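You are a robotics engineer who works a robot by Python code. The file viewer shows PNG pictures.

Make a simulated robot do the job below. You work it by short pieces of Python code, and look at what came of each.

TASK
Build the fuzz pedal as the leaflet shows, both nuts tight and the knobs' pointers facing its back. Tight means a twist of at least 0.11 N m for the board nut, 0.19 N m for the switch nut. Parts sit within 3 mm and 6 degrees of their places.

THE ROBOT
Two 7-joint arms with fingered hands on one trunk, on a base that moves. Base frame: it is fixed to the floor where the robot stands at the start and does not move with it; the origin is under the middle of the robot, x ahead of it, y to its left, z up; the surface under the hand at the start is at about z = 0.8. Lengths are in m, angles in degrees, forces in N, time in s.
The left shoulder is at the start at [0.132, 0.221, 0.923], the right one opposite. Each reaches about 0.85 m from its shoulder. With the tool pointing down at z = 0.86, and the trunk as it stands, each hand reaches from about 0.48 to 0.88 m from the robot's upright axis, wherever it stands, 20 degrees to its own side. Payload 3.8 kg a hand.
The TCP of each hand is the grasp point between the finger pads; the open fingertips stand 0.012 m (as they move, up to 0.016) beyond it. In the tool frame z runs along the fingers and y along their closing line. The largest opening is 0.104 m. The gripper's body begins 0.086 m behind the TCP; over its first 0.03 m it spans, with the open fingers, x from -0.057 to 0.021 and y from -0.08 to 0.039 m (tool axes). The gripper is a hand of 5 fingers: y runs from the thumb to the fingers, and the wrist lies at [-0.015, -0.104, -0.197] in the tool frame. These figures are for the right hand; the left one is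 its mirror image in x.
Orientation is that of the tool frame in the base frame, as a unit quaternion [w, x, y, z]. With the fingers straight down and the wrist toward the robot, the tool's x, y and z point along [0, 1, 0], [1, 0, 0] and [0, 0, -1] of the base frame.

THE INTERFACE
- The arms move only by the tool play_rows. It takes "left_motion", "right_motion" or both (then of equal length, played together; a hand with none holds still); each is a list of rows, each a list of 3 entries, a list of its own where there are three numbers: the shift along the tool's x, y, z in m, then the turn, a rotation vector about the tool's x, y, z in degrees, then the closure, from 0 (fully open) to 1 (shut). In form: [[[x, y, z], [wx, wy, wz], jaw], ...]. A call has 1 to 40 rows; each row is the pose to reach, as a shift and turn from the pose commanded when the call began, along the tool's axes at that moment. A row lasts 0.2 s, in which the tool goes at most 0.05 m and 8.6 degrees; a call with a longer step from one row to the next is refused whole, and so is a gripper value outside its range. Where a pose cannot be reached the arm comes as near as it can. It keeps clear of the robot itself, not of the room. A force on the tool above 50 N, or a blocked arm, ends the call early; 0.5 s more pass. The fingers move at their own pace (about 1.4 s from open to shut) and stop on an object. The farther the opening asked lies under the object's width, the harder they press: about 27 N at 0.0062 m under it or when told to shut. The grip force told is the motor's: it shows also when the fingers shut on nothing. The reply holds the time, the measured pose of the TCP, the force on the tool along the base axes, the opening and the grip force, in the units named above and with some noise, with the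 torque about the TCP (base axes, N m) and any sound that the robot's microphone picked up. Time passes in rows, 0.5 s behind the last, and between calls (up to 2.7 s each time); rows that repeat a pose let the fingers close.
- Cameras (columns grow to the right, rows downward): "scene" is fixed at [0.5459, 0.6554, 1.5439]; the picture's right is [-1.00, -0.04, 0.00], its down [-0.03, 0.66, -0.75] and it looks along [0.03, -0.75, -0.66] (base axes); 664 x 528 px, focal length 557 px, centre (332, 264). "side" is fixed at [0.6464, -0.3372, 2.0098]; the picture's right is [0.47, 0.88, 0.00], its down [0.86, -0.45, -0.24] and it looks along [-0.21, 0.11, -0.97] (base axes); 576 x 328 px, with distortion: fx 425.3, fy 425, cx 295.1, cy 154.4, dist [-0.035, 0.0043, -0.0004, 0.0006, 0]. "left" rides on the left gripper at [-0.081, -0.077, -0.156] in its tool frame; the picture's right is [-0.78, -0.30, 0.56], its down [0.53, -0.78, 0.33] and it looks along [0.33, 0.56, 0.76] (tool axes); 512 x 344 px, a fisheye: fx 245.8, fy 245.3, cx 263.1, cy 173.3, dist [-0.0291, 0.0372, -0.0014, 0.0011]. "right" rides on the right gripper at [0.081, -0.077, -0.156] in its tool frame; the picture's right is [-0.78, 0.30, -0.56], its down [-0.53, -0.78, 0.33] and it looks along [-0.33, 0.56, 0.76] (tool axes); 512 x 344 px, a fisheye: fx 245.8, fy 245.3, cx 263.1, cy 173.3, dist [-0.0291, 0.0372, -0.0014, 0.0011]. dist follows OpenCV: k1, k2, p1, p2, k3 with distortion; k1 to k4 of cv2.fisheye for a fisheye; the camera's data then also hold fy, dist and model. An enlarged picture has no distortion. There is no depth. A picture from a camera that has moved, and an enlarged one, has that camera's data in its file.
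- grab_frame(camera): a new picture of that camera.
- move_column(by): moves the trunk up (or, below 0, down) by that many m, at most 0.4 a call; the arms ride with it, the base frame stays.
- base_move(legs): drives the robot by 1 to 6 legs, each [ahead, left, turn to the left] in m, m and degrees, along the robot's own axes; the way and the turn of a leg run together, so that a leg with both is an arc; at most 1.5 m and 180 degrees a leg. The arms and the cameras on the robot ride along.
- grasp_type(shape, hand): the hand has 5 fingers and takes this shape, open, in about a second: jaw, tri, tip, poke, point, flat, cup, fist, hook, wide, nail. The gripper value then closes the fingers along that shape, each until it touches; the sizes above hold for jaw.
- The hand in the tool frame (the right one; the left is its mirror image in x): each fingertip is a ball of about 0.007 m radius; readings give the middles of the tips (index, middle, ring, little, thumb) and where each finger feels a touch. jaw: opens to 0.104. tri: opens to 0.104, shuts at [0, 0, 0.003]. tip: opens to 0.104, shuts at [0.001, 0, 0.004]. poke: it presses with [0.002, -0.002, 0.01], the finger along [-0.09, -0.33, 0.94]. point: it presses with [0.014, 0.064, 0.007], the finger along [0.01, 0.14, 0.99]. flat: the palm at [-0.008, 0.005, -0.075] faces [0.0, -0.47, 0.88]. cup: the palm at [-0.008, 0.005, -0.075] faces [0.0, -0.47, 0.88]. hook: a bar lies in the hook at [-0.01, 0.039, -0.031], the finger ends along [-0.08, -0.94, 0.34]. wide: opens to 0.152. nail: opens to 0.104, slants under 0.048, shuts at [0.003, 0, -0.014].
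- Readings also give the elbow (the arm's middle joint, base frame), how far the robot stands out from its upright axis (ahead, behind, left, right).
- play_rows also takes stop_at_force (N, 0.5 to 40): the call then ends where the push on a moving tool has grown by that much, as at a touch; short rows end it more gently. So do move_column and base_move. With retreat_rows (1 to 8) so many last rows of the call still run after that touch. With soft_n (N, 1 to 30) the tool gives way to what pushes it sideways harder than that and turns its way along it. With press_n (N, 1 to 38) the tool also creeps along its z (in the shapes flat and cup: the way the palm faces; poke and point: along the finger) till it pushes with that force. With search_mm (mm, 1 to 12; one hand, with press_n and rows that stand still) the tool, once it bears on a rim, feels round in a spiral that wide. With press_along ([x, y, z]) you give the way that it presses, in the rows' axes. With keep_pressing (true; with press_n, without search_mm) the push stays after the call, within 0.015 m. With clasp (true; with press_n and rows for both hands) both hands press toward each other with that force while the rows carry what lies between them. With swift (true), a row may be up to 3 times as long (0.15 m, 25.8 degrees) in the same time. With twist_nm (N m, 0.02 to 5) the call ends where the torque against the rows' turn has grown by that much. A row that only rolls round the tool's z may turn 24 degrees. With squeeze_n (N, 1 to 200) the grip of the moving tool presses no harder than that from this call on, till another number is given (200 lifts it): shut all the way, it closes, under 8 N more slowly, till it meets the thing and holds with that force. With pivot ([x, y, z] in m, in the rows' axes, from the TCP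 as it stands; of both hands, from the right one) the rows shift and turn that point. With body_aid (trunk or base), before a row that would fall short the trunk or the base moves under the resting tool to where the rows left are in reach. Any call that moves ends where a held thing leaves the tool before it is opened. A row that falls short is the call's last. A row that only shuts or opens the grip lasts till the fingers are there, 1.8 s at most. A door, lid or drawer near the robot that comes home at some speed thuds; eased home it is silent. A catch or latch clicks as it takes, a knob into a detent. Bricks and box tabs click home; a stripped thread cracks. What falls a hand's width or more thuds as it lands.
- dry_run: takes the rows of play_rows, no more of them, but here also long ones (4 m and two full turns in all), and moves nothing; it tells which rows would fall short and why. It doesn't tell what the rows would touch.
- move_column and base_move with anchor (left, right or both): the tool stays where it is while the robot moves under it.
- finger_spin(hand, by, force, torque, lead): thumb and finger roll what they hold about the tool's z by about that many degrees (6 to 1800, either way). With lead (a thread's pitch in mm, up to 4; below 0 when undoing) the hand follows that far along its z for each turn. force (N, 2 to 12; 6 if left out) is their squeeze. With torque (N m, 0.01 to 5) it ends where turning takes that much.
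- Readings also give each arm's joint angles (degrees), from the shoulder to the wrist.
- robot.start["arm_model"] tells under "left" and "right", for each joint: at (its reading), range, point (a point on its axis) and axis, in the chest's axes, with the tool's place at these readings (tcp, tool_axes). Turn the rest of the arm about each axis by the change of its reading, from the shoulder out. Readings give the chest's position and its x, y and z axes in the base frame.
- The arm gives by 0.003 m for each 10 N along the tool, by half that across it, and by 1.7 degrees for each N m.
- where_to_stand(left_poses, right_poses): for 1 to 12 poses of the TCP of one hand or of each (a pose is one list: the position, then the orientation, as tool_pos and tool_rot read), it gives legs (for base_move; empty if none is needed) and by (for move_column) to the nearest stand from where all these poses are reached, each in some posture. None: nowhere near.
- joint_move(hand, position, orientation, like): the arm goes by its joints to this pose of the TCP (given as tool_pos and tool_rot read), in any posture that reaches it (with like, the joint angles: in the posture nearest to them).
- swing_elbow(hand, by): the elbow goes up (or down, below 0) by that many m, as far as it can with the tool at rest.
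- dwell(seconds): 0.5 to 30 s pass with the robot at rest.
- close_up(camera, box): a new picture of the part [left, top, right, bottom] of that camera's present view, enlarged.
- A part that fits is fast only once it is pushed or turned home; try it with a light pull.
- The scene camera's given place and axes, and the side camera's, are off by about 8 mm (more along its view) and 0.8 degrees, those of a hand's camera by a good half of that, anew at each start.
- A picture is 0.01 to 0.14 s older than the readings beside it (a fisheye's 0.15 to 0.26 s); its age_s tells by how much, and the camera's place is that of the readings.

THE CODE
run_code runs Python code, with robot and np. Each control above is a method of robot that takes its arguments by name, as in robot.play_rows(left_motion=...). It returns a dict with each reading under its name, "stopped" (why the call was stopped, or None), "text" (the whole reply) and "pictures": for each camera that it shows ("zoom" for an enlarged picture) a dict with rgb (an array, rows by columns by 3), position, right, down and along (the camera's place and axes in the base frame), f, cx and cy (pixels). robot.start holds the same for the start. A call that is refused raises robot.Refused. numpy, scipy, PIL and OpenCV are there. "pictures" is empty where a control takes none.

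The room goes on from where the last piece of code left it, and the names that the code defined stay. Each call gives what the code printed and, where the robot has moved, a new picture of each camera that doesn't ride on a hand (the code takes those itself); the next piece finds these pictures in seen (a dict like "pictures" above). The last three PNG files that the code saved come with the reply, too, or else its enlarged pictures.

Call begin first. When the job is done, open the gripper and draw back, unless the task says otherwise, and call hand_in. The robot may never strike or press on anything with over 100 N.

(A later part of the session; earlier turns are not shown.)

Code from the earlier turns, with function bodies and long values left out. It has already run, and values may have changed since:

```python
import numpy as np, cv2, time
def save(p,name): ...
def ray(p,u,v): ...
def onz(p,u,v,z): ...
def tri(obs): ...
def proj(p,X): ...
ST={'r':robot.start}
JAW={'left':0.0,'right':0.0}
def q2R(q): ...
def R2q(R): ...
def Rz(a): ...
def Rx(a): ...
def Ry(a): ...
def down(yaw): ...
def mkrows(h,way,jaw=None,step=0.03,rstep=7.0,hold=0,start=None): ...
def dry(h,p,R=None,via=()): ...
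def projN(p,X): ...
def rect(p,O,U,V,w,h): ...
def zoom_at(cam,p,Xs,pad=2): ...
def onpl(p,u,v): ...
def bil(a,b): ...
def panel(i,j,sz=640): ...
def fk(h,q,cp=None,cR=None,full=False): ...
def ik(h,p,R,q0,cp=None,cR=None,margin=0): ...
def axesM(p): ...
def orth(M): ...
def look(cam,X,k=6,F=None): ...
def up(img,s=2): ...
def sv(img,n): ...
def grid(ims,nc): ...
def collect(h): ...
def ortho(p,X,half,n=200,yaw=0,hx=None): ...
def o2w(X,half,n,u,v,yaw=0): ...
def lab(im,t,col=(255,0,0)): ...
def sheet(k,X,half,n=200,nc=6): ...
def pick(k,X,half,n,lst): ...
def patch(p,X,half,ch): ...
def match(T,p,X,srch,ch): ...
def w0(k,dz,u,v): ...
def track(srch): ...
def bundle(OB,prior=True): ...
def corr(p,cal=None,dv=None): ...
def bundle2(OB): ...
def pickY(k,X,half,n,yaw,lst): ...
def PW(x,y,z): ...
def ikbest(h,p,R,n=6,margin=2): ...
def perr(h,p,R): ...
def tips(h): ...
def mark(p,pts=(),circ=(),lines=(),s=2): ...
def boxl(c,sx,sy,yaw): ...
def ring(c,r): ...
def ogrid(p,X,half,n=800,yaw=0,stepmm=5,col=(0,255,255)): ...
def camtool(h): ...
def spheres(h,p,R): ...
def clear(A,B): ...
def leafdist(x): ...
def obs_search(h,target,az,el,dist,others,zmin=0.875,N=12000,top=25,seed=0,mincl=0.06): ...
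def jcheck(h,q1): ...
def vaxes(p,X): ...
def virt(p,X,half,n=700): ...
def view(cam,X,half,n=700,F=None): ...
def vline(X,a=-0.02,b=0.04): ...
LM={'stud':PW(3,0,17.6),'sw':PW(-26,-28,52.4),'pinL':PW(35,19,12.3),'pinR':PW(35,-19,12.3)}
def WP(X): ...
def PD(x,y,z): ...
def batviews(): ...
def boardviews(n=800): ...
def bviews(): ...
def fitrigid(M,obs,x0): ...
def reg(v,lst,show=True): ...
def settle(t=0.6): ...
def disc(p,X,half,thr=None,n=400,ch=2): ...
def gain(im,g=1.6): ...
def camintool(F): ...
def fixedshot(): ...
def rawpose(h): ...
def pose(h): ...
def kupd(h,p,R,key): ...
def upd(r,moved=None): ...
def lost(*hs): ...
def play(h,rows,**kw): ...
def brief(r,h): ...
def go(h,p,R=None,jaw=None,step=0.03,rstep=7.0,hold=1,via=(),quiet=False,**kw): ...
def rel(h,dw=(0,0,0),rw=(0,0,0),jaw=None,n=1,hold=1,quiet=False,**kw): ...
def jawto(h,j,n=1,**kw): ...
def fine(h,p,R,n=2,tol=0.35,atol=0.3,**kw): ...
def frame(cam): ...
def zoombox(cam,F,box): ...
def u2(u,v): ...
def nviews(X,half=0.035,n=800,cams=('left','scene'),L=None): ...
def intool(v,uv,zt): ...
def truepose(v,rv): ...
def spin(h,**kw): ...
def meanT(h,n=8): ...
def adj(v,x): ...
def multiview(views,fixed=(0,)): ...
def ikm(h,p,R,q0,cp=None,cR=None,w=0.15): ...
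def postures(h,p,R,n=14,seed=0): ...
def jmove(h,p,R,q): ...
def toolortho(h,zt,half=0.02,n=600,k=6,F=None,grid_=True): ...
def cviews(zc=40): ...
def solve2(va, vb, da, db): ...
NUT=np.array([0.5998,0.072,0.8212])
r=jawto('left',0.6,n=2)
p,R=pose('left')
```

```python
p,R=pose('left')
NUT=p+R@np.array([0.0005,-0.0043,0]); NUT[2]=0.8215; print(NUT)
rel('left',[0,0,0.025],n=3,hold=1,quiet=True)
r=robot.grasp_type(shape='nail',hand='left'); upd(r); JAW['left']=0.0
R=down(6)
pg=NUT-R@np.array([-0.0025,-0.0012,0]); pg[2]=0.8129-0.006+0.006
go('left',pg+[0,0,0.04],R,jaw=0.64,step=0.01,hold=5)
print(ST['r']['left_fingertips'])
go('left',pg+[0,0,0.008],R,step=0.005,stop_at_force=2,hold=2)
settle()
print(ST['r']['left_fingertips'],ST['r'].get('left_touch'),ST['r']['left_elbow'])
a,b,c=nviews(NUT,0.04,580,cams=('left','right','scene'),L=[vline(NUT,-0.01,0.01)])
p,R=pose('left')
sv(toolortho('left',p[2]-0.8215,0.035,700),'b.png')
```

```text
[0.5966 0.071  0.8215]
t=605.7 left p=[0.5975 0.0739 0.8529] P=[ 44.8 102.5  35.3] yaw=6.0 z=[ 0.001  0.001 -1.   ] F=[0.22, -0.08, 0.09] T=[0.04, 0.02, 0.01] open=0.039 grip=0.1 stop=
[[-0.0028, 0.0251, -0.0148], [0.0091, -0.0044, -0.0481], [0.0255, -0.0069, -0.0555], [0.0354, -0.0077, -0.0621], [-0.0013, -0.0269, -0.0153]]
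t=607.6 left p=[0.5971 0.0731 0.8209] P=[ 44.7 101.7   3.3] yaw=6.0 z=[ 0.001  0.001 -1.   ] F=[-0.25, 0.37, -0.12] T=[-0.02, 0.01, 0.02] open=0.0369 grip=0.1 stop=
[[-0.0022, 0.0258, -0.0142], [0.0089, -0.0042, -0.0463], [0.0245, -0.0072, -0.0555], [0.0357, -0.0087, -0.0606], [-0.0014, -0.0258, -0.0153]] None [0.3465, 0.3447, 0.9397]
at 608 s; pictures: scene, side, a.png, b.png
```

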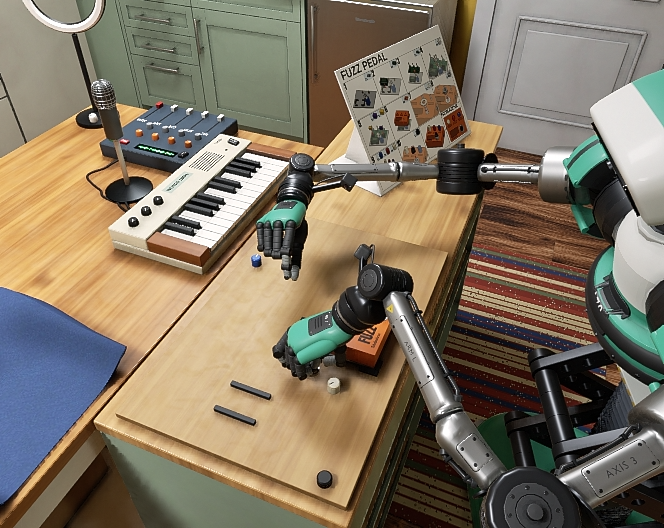

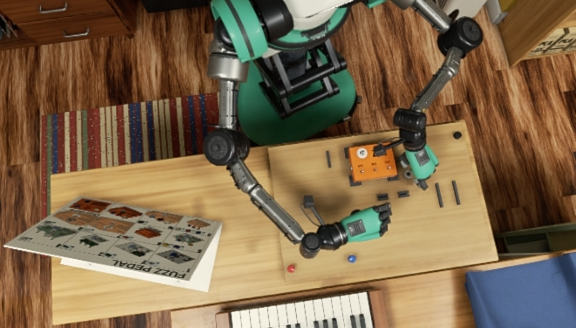

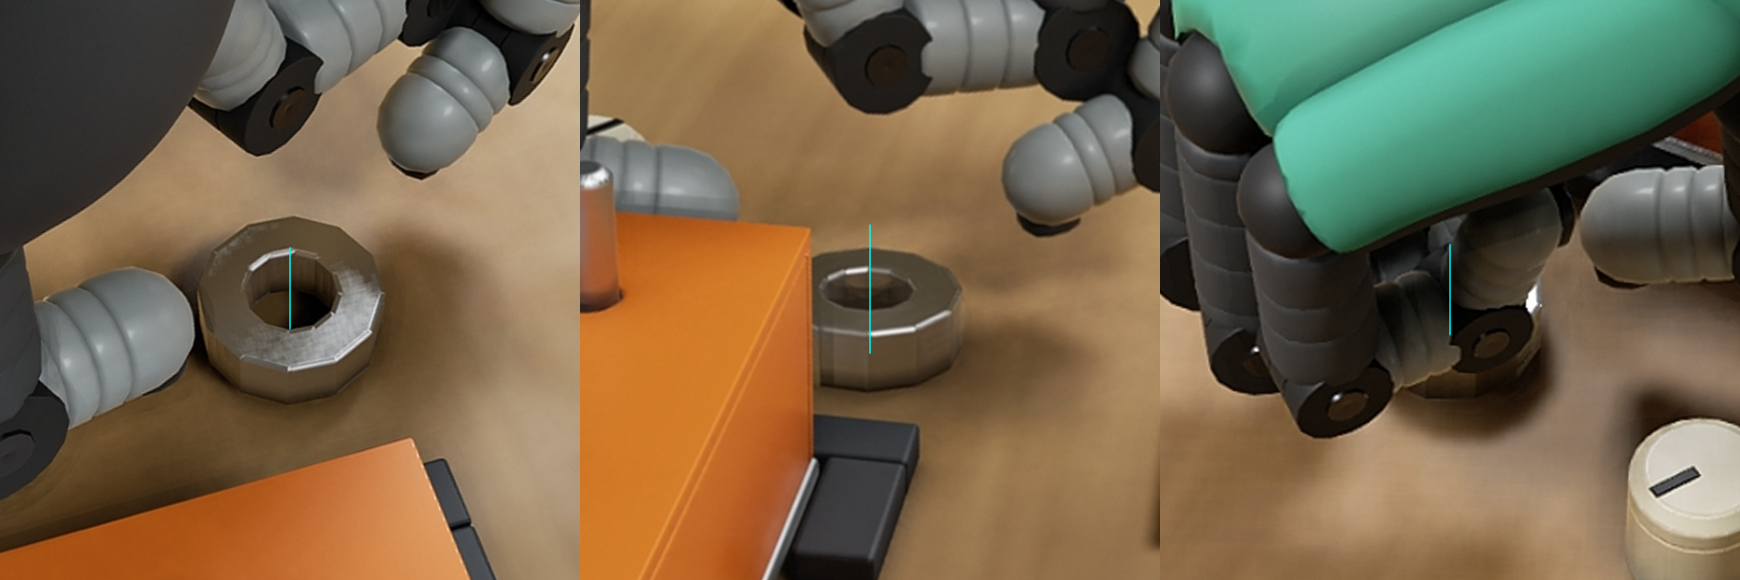

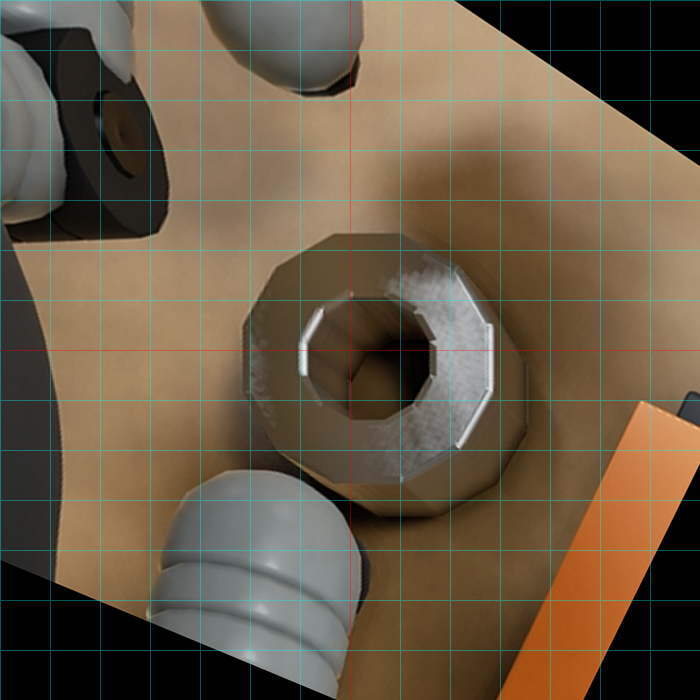

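```python
p,R=pose('left')
r=rel('left',R@np.array([0.0005,0,0])+[0,0,-0.010],n=4,hold=1,stop_at_force=2)
r=rel('left',[0,0,-0.007],n=10,hold=1,stop_at_force=1.5); print(r.get('left_touch'))
r=rel('left',[0,0,0],n=1,hold=4,press_n=3); print(r.get('left_touch'))
r=jawto('left',1.0,n=3,squeeze_n=5,press_n=3); brief(r,'left'); print(r.get('left_touch'),r['left_fingertips'])
settle()
a,b,c=nviews(NUT,0.03,580,cams=('left','right','scene'),L=[vline(NUT,-0.01,0.01)])
```

```text
t=609.4 left p=[0.5972 0.0733 0.8106] P=[ 44.7 101.8  -7. ] yaw=6.0 z=[ 0.002  0.002 -1.   ] F=[1.1, 0.1, 0.1] T=[0.04, 0.0, -0.04] open=0.0369 grip=0.1 stop=
t=612.0 left p=[0.5972 0.0724 0.8062] P=[ 45.1 101.  -11.4] yaw=6.0 z=[ 0.003  0.003 -1.   ] F=[-0.1, 0.6, -1.0] T=[-0.01, 0.01, 0.01] open=0.0372 grip=0.0 stop=stopped in row 11 (left hand): the force on the tool changed by as muc
None
t=613.2 left p=[0.5971 0.0732 0.8045] P=[ 44.7 101.7 -13.1] yaw=6.0 z=[ 0.007  0.002 -1.   ] F=[0.45, -0.11, 2.21] T=[-0.01, -0.08, -0.01] open=0.0378 grip=0.1 stop=
[[-0.0058, 0.0224, -0.0064], None, None, None, None]
t=614.7 left p=[0.5972 0.0731 0.8042] P=[ 44.8 101.7 -13.4] yaw=6.0 z=[ 0.006  0.    -1.   ] F=[0.23, 0.46, 2.97] T=[-0.04, -0.02, 0.01] open=0.021 grip=5.2 stop=
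[[-0.0033, 0.0127, -0.0114], None, None, None, [-0.002, -0.0139, -0.0138]] [[-0.0034, 0.0168, -0.014], [0.0081, -0.0042, -0.0521], [0.0251, -0.0067, -0.0596], [0.0354, -0.0083, -0.0643], [-0.0018, -0.0198, -0.0155]]
at 615 s; pictures: scene, side, a.png
```

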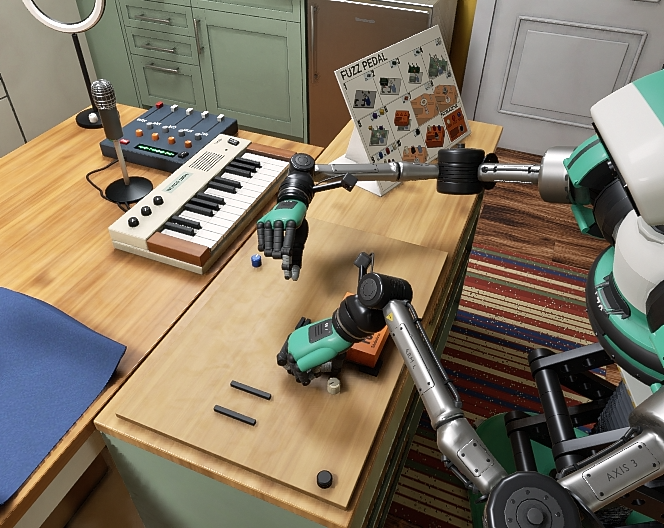

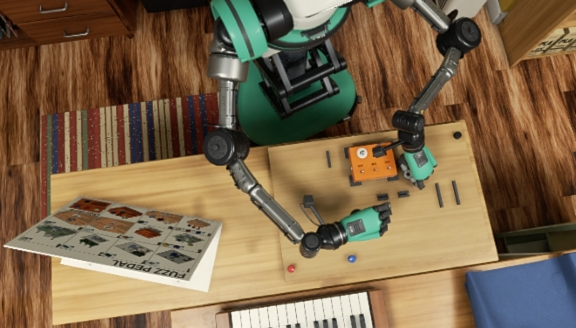

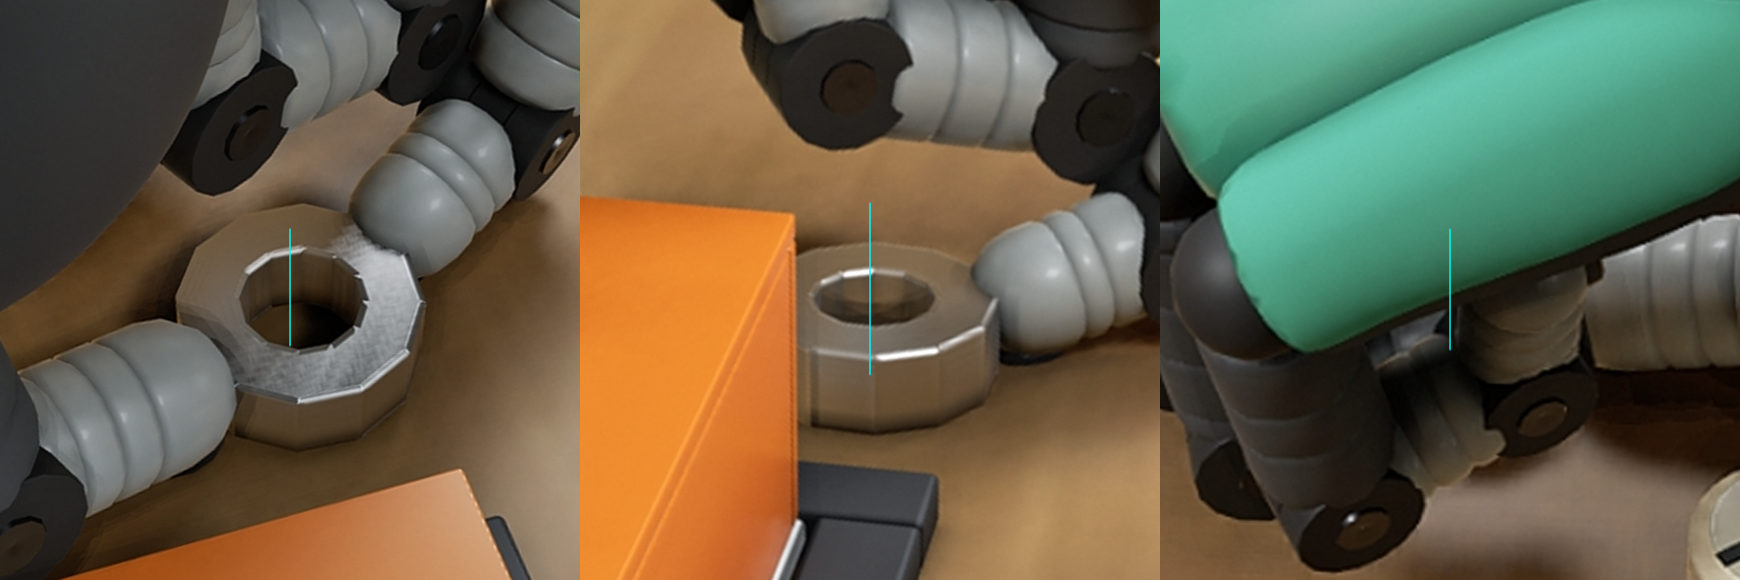

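```python
r=rel('left',[0,0,0.012],n=3,hold=3); print(r.get('left_touch'),r['left_fingertips'])
settle()
p,R=pose('left'); Xn=p+R@[-0.0026,-0.001,-0.016]
a,b,c=nviews(Xn,0.03,580,cams=('left','right','scene'),L=[vline(Xn,-0.01,0.01)])
sv(toolortho('left',-0.0165,0.025,700),'b.png')
```

```text
t=616.7 left p=[0.5972 0.0726 0.8156] P=[ 45.1 101.2  -2. ] yaw=6.0 z=[ 0.004  0.002 -1.   ] F=[-0.12, -0.25, -0.35] T=[0.0, 0.0, 0.02] open=0.0201 grip=5.4 stop=
[[-0.0024, 0.0113, -0.0136], None, None, None, [-0.0023, -0.0135, -0.0136]] [[-0.0028, 0.0172, -0.0129], [0.0082, -0.003, -0.0566], [0.0249, -0.0063, -0.0633], [0.0374, -0.0067, -0.0696], [-0.0032, -0.019, -0.0154]]
at 617 s; pictures: scene, side, a.png, b.png
```

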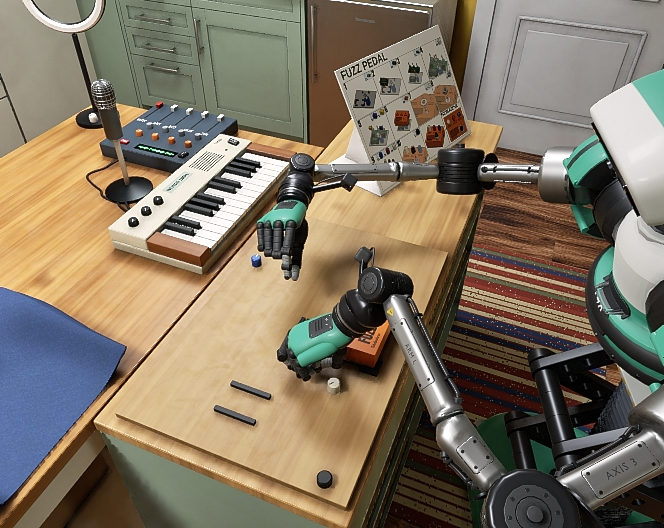

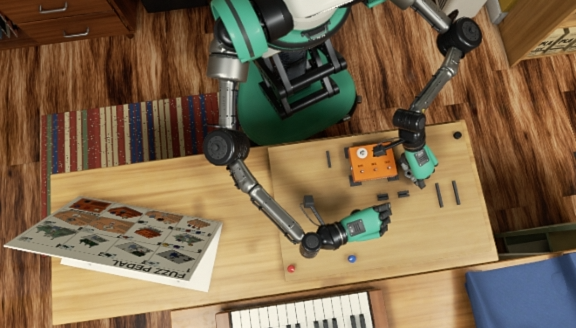

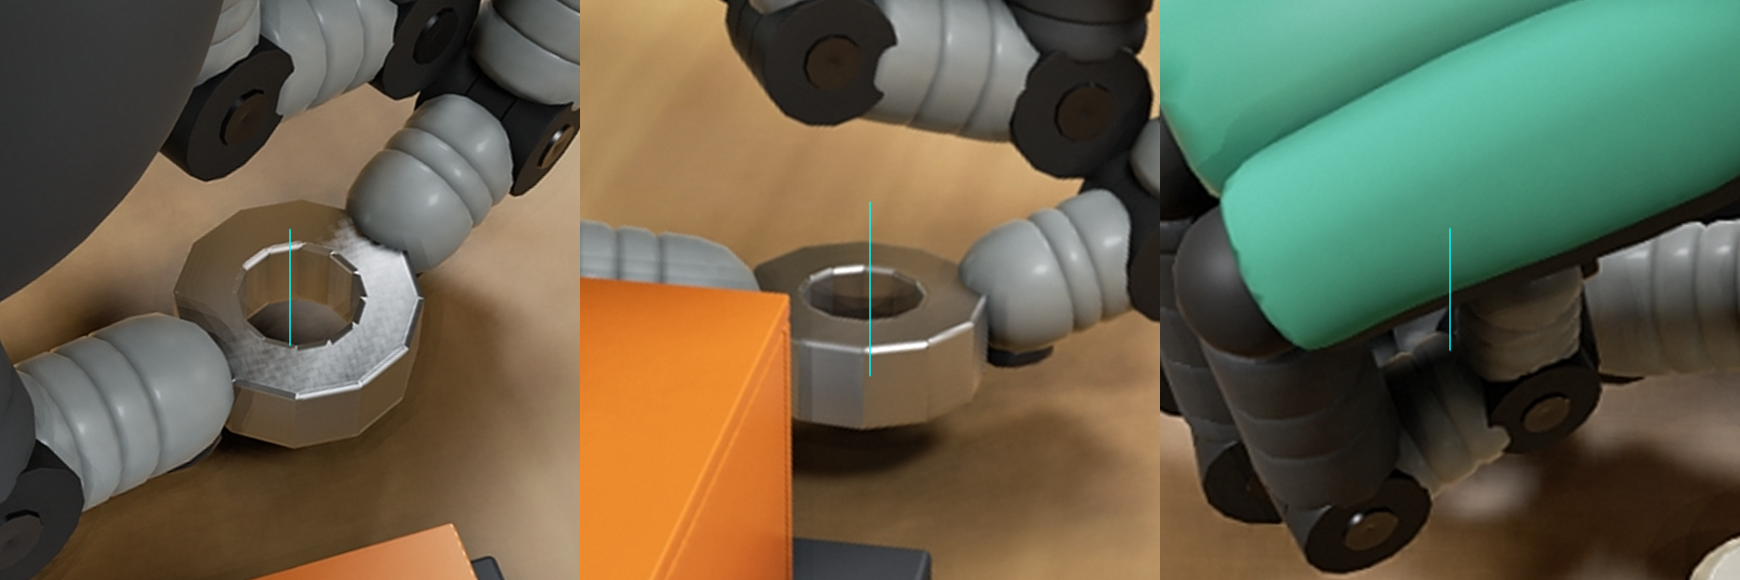

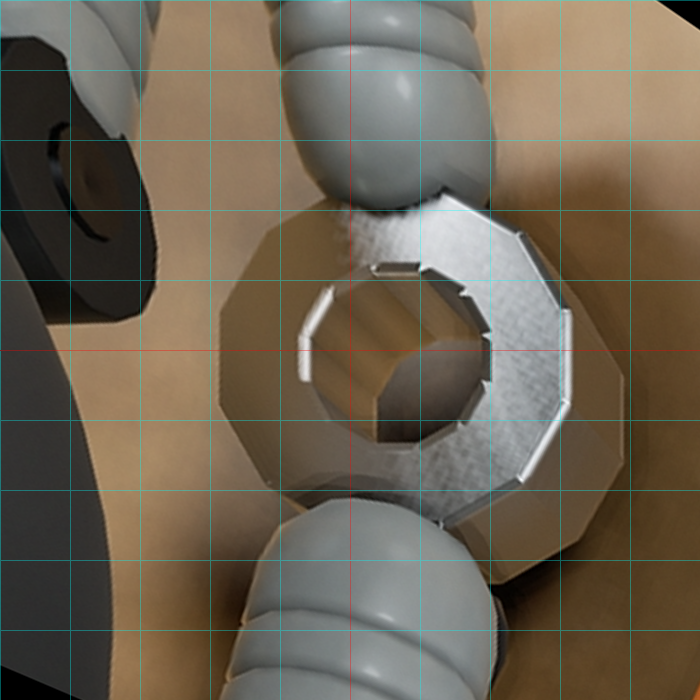

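```python
nt=np.array([-0.0032,-0.0005,-0.0075])  # nut's lower face centre in the tool
R=down(-12)
SW=np.array([0.4881,-0.0235,0])+down(-12)@np.array([-0.0026,-0.0012,0]); SW[2]=0.8705; print(SW,LM['sw'])
pt=LM['sw']+[0,0,0.007]-R@nt
p0,R0=pose('left')
go('left',[p0[0],p0[1],0.885],R0,step=0.008,hold=0)
go('left',[pt[0],pt[1],0.885],R,step=0.012,rstep=3,hold=1)
go('left',pt,R,step=0.005,hold=2)
settle()
print(ST['r'].get('left_touch'),ST['r']['left_elbow'])
X=LM['sw']+[0,0,0.0]
a,b=nviews(X,0.03,800,cams=('left','right'),L=[vline(LM['sw'],-0.025,0.02)])
```

```text
[ 0.4864 -0.0258  0.8705] [ 0.4865 -0.0251  0.8705]
t=619.5 left p=[0.5967 0.072  0.8846] P=[ 44.7 100.5  67. ] yaw=6.0 z=[ 0.003  0.002 -1.   ] F=[-0.3, -0.1, -0.3] T=[0.02, 0.0, 0.0] open=0.0201 grip=5.3 stop=
t=622.5 left p=[ 0.4881 -0.0208  0.8846] P=[-26.1 -23.6  67. ] yaw=-12.0 z=[ 0.002  0.001 -1.   ] F=[0.3, 0.5, -1.1] T=[0.01, 0.02, 0.0] open=0.0205 grip=5.6 stop=
t=623.7 left p=[ 0.4877 -0.0223  0.8698] P=[-25.9 -25.1  52.2] yaw=-12.0 z=[ 0.001  0.001 -1.   ] F=[0.04, -0.02, -0.44] T=[0.0, 0.01, -0.04] open=0.0205 grip=4.7 stop=
[[-0.0021, 0.0113, -0.0118], None, None, None, [-0.0018, -0.0128, -0.0148]] [0.3628, 0.3077, 0.9549]
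at 624 s; pictures: scene, side, a.png
```

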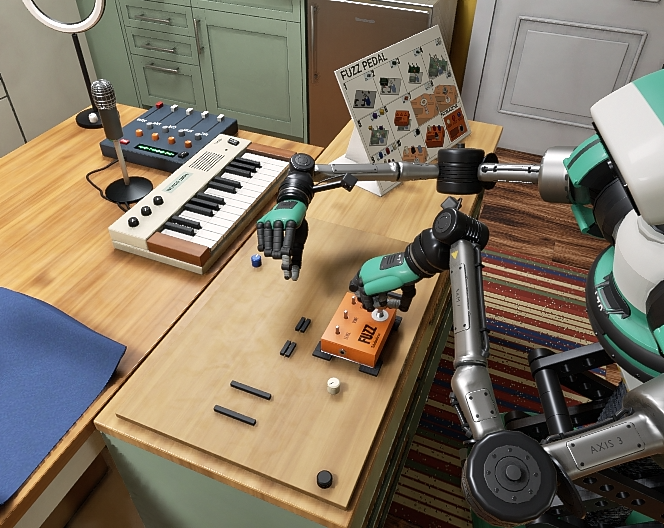

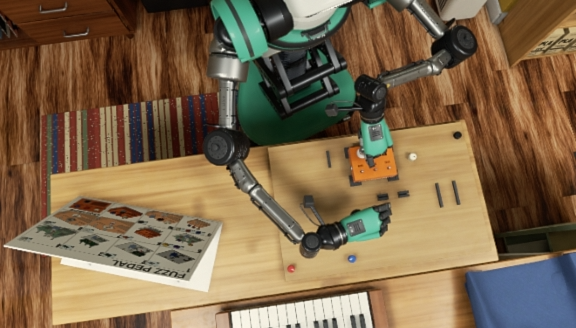

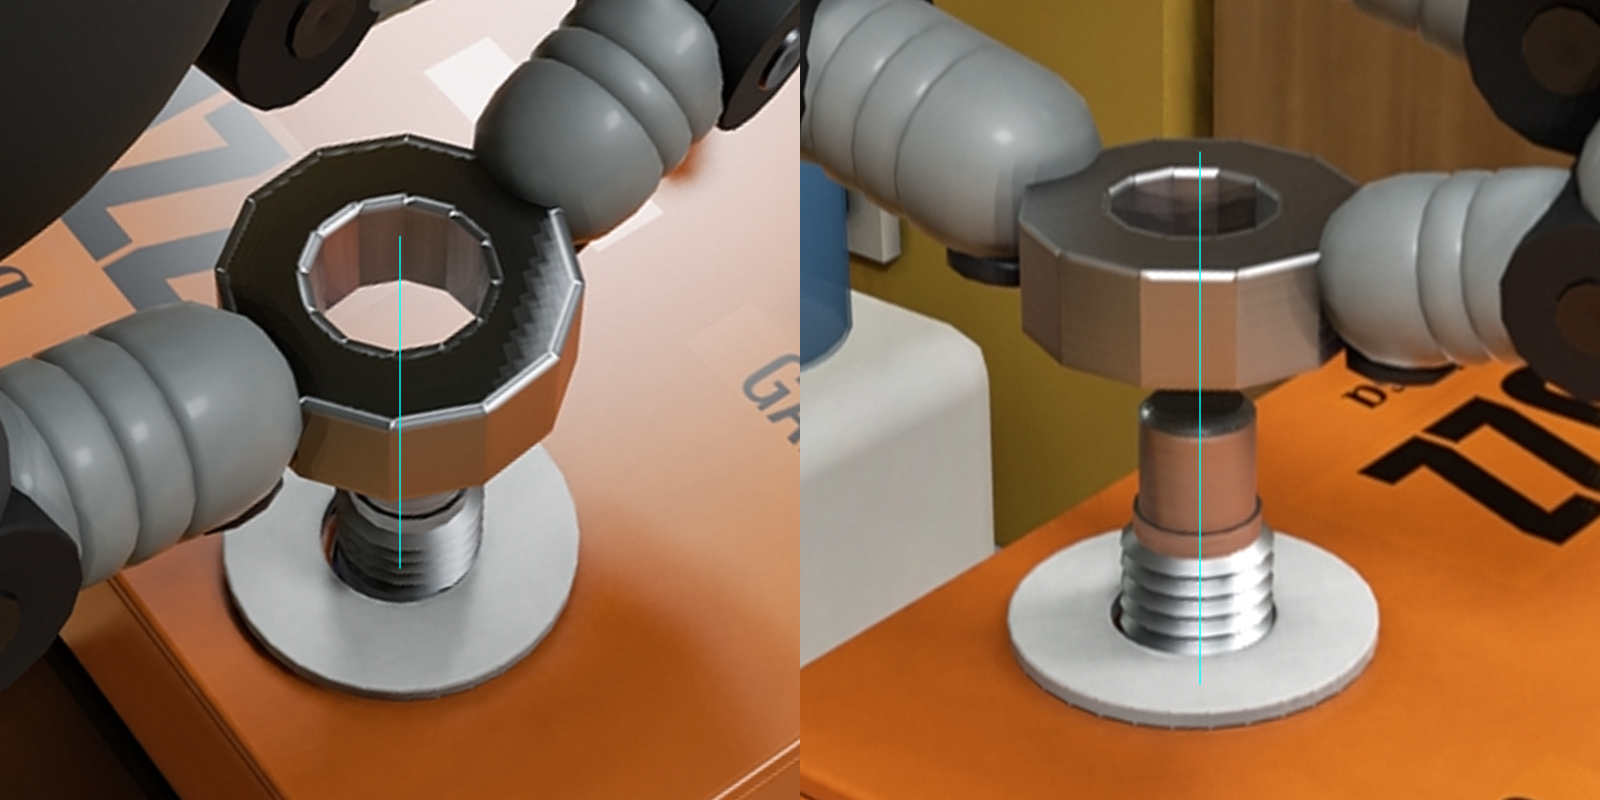

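```python
d=solve2(a,b,0.45,0.45); print(d*1000)
rel('left',d+[0,0,-0.003],n=2,hold=1)
rel('left',[0,0,-0.008],n=8,hold=2,stop_at_force=1.8)
settle()
a,b=nviews(X+[0,0,-0.004],0.03,800,cams=('left','right'),L=[vline(LM['sw'],-0.025,0.02)])
print(pose('left')[0])
```

```text
[ 0.5337 -0.1785  0.    ]
t=625.3 left p=[ 0.4881 -0.0227  0.8668] P=[-25.4 -25.4  49.2] yaw=-12.0 z=[ 0.002  0.002 -1.   ] F=[-0.8, 0.9, -0.3] T=[-0.01, 0.01, 0.02] open=0.0205 grip=5.0 stop=
t=627.5 left p=[ 0.4881 -0.0228  0.8593] P=[-25.4 -25.5  41.7] yaw=-12.0 z=[ 0.003  0.002 -1.   ] F=[-0.2, 0.01, 0.19] T=[-0.02, 0.03, 0.01] open=0.0203 grip=5.2 stop=
[ 0.4881 -0.0229  0.8594]
at 628 s; pictures: scene, side, a.png
```

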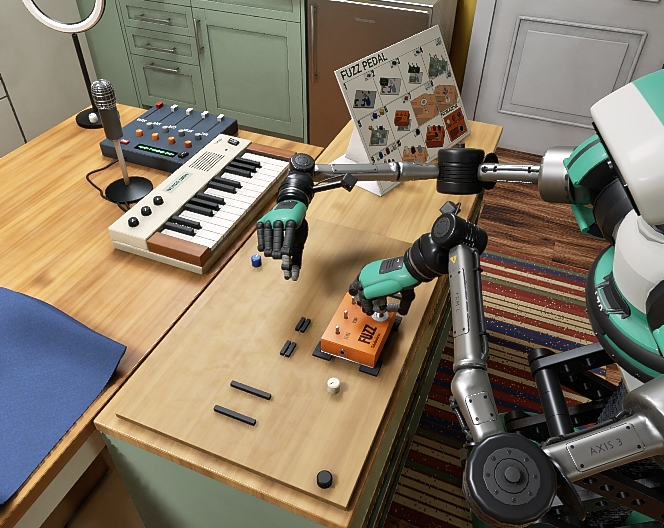

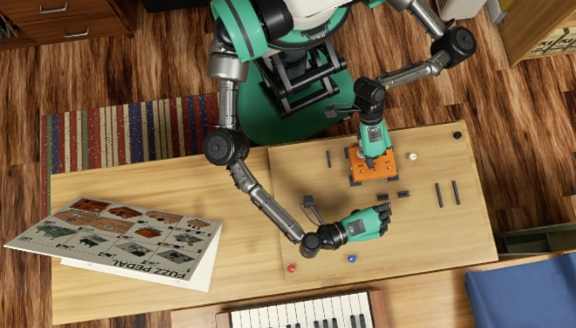

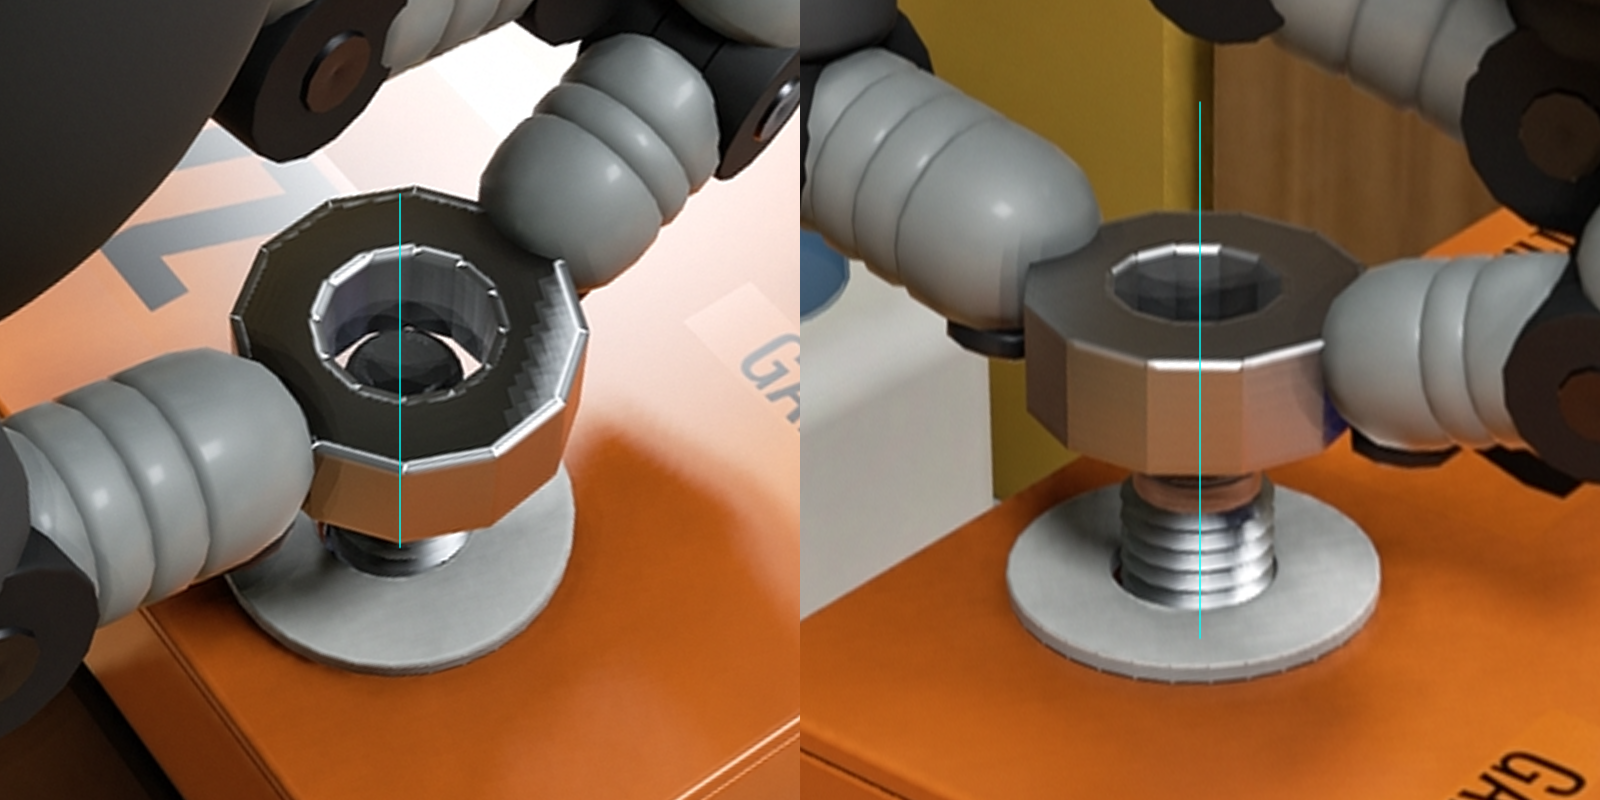

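```python
d=solve2(a,b,-0.35,0.1); print(d*1000)
rel('left',d+[0,0,-0.002],n=2,hold=1,stop_at_force=2)
r=rel('left',[0,0,-0.009],n=14,hold=1,stop_at_force=2); print(r.get('heard'),r['stopped'])
settle()
a,b=nviews(X+[0,0,-0.008],0.03,800,cams=('left','right'),L=[vline(LM['sw'],-0.025,0.02)])
print(pose('left')[0],ST['r']['left_mean force'],ST['r'].get('left_touch'))
```

```text
[-0.0299  0.4063  0.    ]
t=629.1 left p=[ 0.4878 -0.0225  0.8576] P=[-25.8 -25.2  40. ] yaw=-12.0 z=[ 0.003  0.002 -1.   ] F=[-0.2, 0.4, 0.3] T=[0.0, -0.01, 0.03] open=0.0203 grip=4.8 stop=
t=632.4 left p=[ 0.4877 -0.0225  0.8487] P=[-25.9 -25.4  31.1] yaw=-12.0 z=[ 0.003  0.002 -1.   ] F=[0.2, 1.5, 0.8] T=[-0.03, -0.01, 0.01] open=0.0203 grip=5.1 stop=
None None
[ 0.4878 -0.0228  0.8486] [0.29, 0.98, 1.15] [[-0.0016, 0.0119, -0.0124], None, None, None, [-0.0024, -0.013, -0.0151]]
at 633 s; pictures: scene, side, a.png
```

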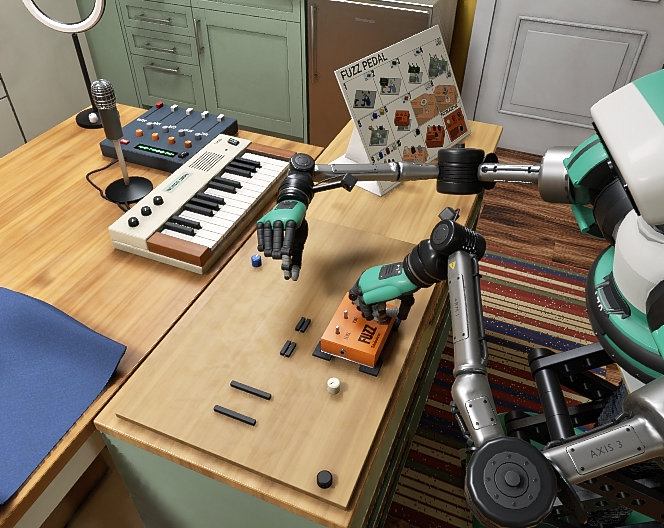

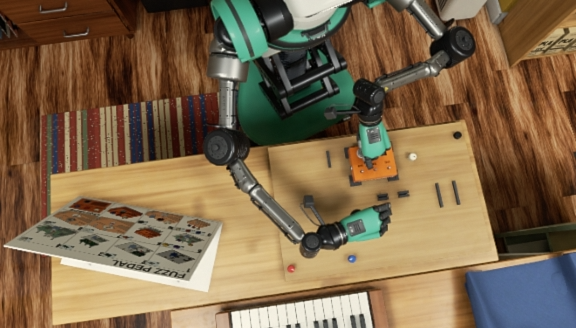

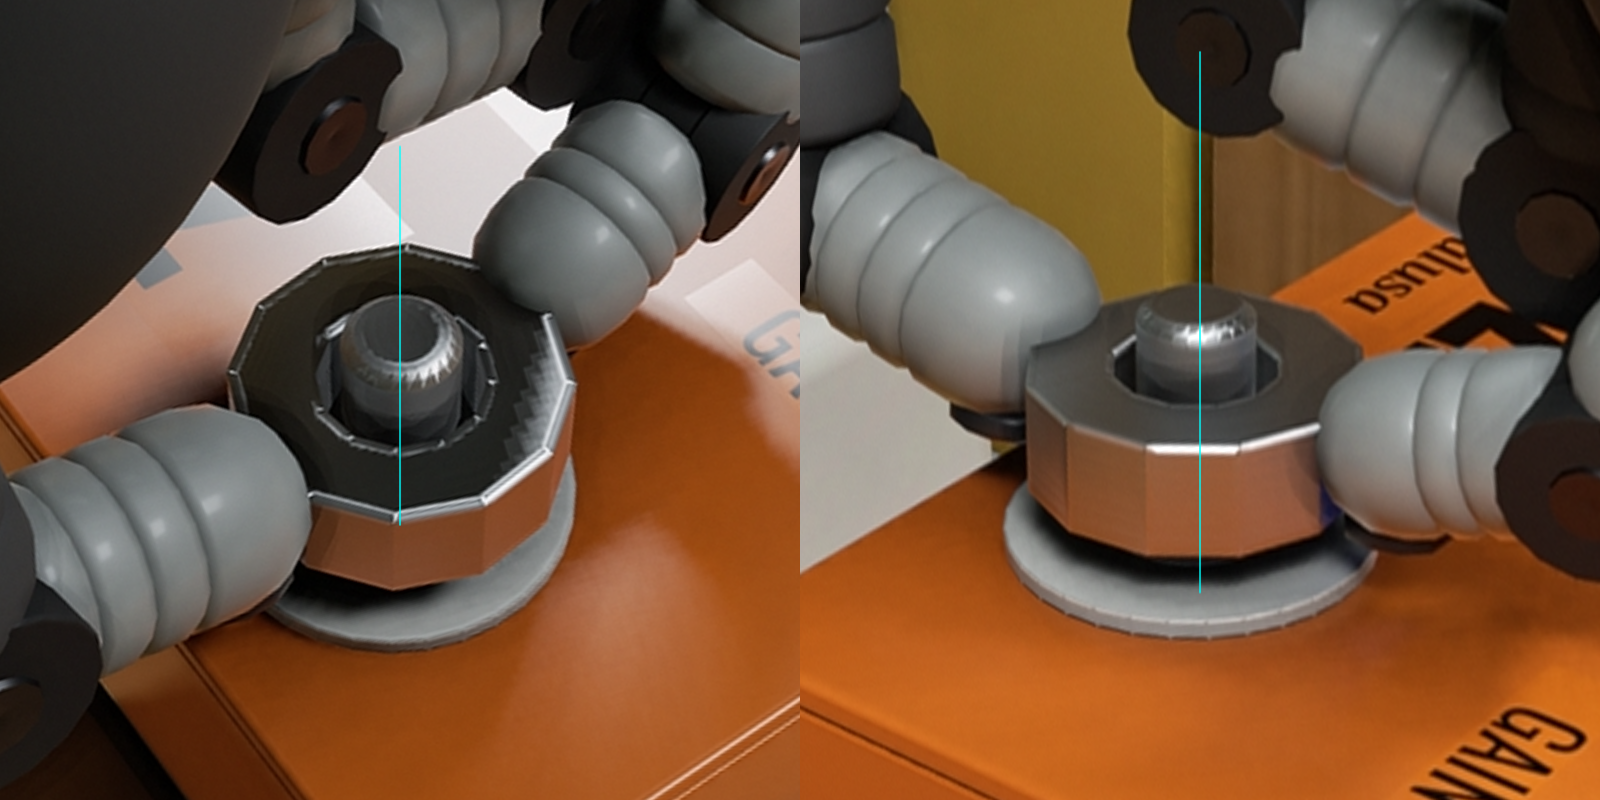

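```python
r=rel('left',[0.0001,0.0003,-0.002],n=5,hold=1,stop_at_force=1.5); print(r.get('heard'),r['stopped'])
settle(); print(pose('left')[0],ST['r']['left_mean force'],ST['r'].get('left_touch'))
a,b=nviews(X+[0,0,-0.008],0.03,800,cams=('left','right'),L=[vline(LM['sw'],-0.025,0.02)])
```

```text
t=634.1 left p=[ 0.4872 -0.0231  0.8489] P=[-26.1 -26.   31.3] yaw=-12.0 z=[ 0.003  0.002 -1.   ] F=[1.7, 1.1, 0.1] T=[0.0, 0.0, -0.02] open=0.0204 grip=5.3 stop=stopped in row 3 (left hand): the force on the tool changed by as much
None stopped in row 3 (left hand): the force on the tool changed by as much as was asked; the commanded pose now lies on the row's line, as far along as the tool got
[ 0.4872 -0.0231  0.8489] [1.38, 1.31, -0.15] [[-0.0024, 0.0118, -0.0121], None, None, None, [-0.0013, -0.0132, -0.0151]]
at 635 s; pictures: scene, side, a.png
```

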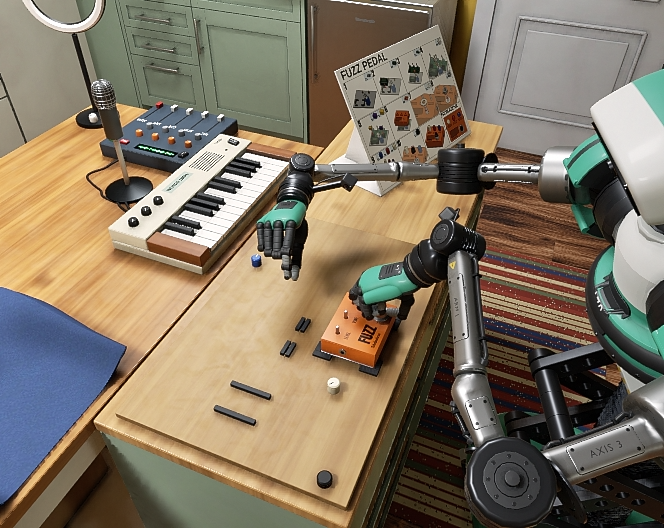

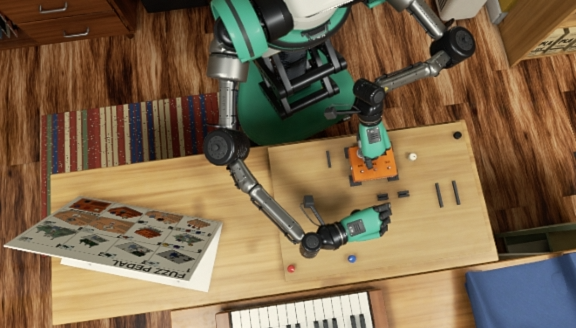

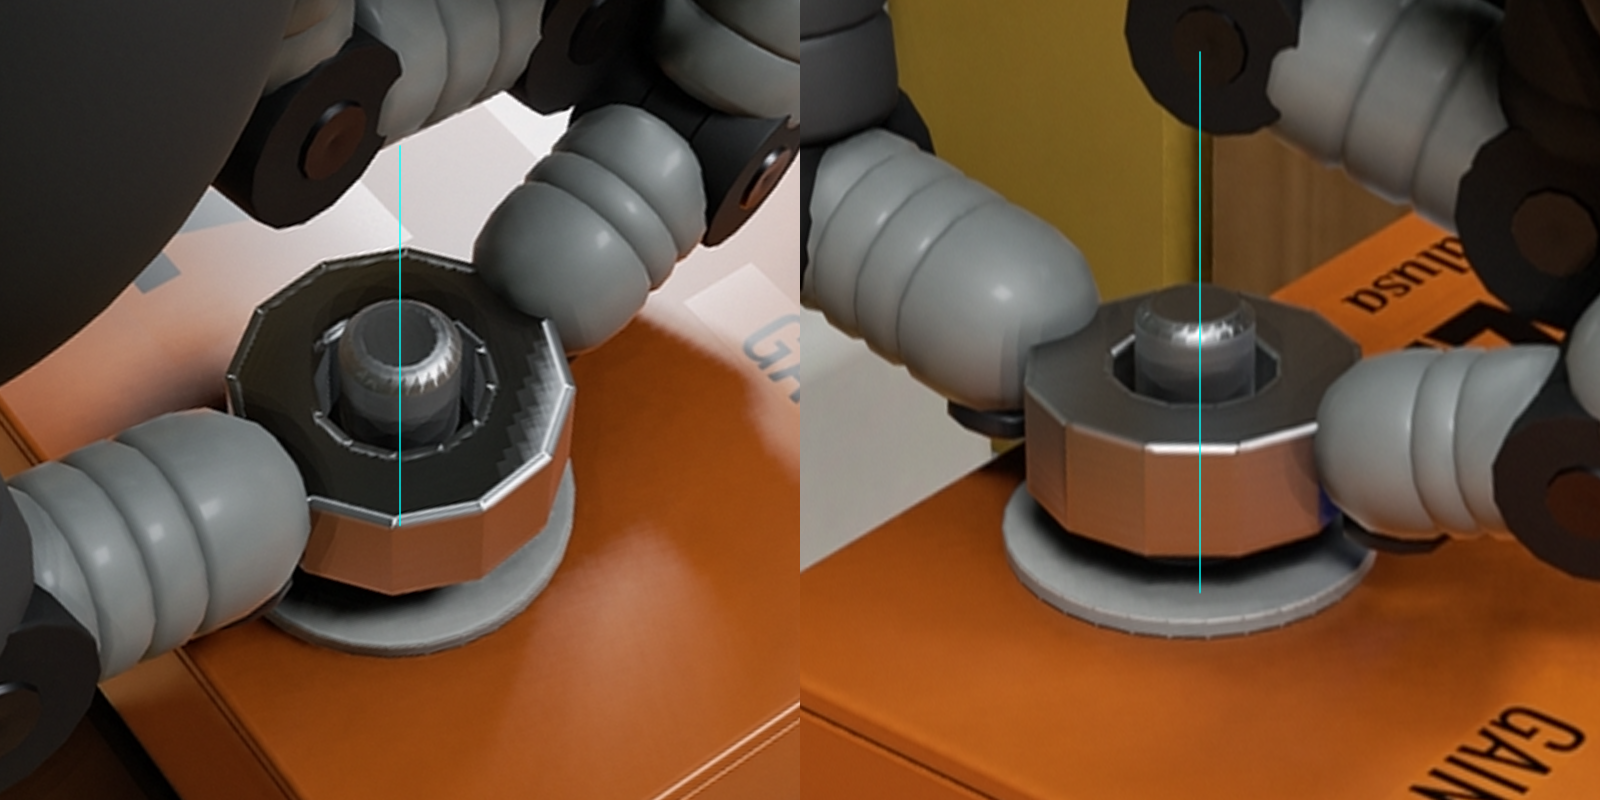

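```python
r=rel('left',[0.0005,0.0004,0],n=1,hold=3)
r=rel('left',[0,0,0],n=1,hold=6,press_n=2); print(r.get('heard'),r['stopped'])
settle(); print(pose('left')[0],ST['r']['left_mean force'],ST['r'].get('left_touch'))
a,b=nviews(X+[0,0,-0.008],0.03,800,cams=('left','right'),L=[vline(LM['sw'],-0.025,0.02)])
```

```text
t=635.6 left p=[ 0.4877 -0.0227  0.8489] P=[-25.8 -25.5  31.3] yaw=-12.0 z=[ 0.003  0.002 -1.   ] F=[-1.05, 1.42, 1.03] T=[-0.03, -0.01, -0.01] open=0.0203 grip=4.4 stop=
t=637.2 left p=[ 0.4877 -0.023   0.8485] P=[-25.7 -25.8  30.9] yaw=-12.0 z=[ 0.003  0.003 -1.   ] F=[-1.62, 1.05, 1.31] T=[-0.02, -0.02, -0.03] open=0.0204 grip=5.2 stop=
None None
[ 0.4877 -0.023   0.8485] [-1.96, 1.79, 0.97] [[-0.002, 0.0114, -0.0129], None, None, None, [-0.0019, -0.013, -0.0148]]
at 638 s; pictures: scene, side, a.png
```

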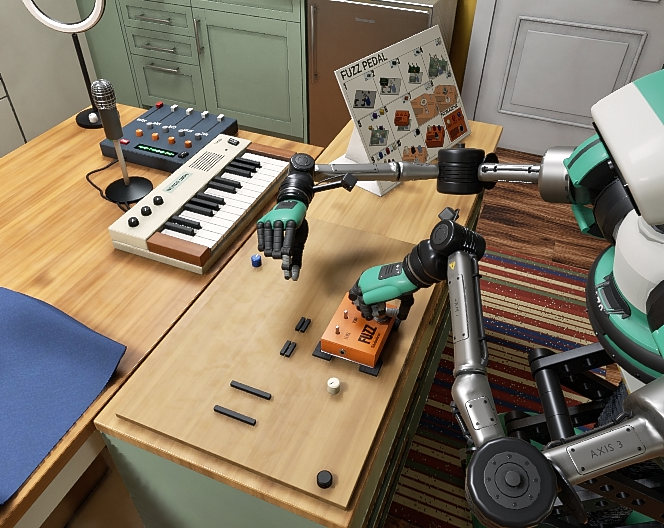

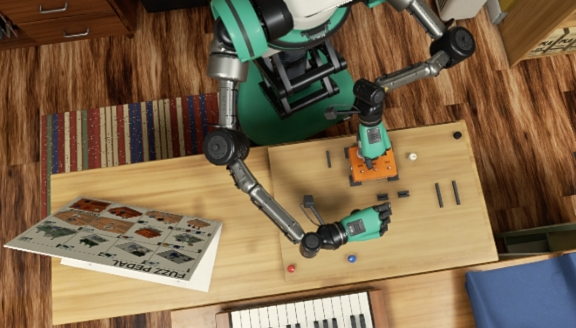

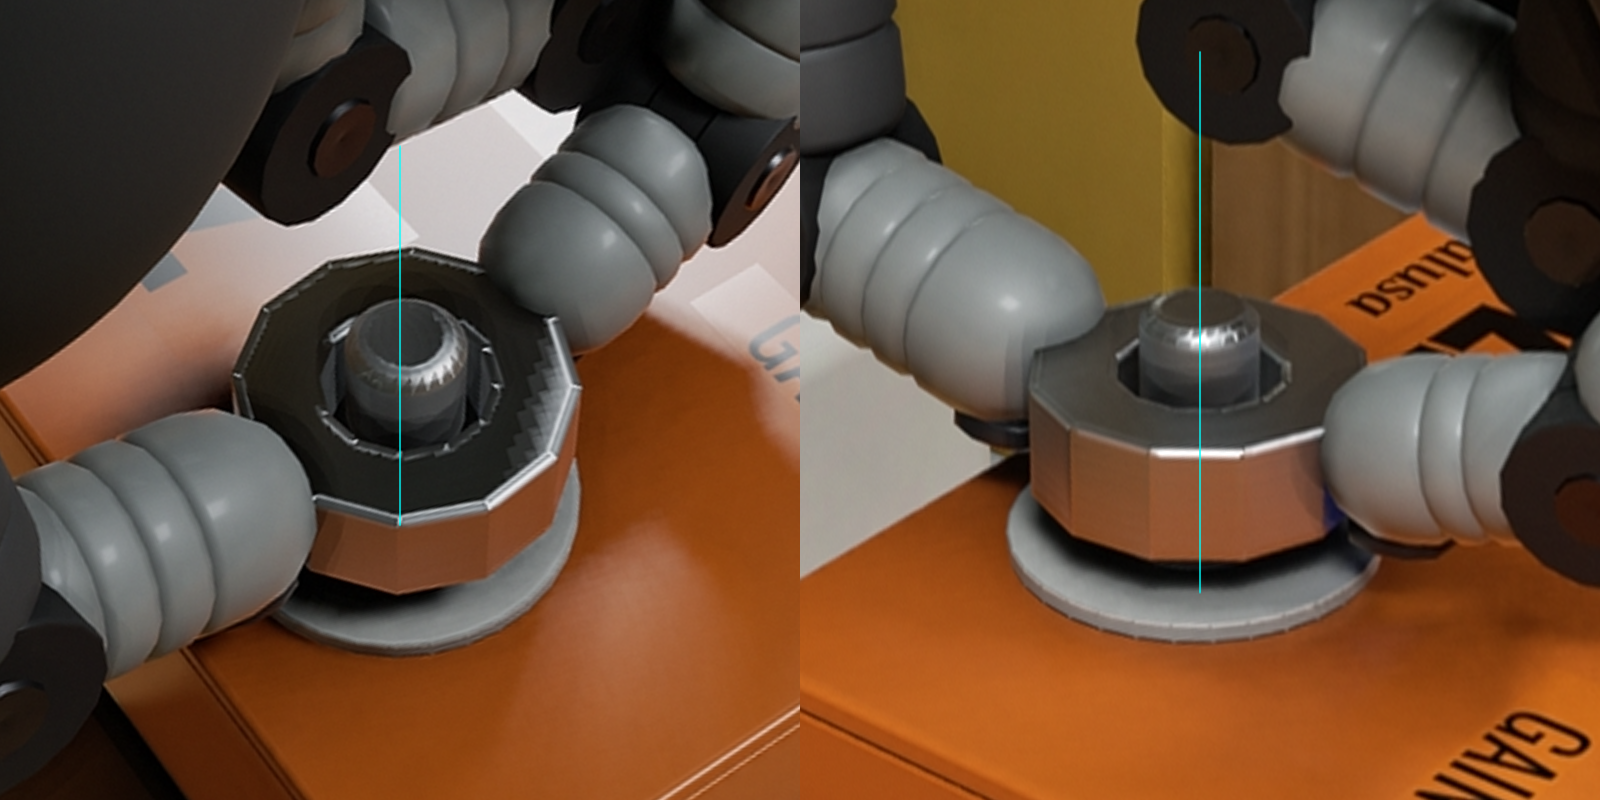

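```python
r=rel('left',[-0.0003,0.0004,0],n=1,hold=3)
b0=b
r=spin('left',by=200,force=5,torque=0.06,lead=1.0); print(r['text'][:400]); print(r.get('heard'))
settle(); print(pose('left')[0],ST['r']['left_mean force'],ST['r'].get('left_touch'))
a,b=nviews(X+[0,0,-0.008],0.03,800,cams=('left','right'),L=[vline(LM['sw'],-0.025,0.02)])
```

```text
t=638.7 left p=[ 0.4882 -0.0228  0.8485] P=[-25.4 -25.4  30.9] yaw=-12.0 z=[ 0.002  0.    -1.   ] F=[0.35, -0.27, 2.45] T=[0.02, -0.01, -0.02] open=0.0203 grip=5.0 stop=
  extra: {'fingers rolled': 198.0, 'strokes': 8}
t=655.3 left p=[ 0.4874 -0.0223  0.8469] P=[-26.2 -25.3  29.3] yaw=-12.0 z=[-0.001 -0.001 -1.   ] F=[-0.4, -0.4, -0.6] T=[-0.02, -0.04, 0.04] open=0.0279 grip=0.0 stop=
None
t: 655.3
left_tool_pos: [0.4874, -0.0223, 0.8468]
left_tool_rot: [0.0, 0.777, 0.629, -0.001]
left_ft_force: [-0.4, -0.4, -0.6]
left_ft_torque: [-0.02, -0.04, 0.04]
left_opening: 0.0279
left_gripper_force: 0.0
left_shape: nail
left_fingertips: [[-0.0028, 0.0222, -0.0146], [0.009, -0.0024, -0.0493], [0.0253, -0.0063, -0.0576], [0.0373, -0.0078, -0.064], [-0.004, -0.0227, -0.0148]]
left_joint angles:
None
[ 0.4874 -0.0223  0.8469] [-0.12, -0.02, -0.04] None
at 656 s; pictures: scene, side, a.png
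```

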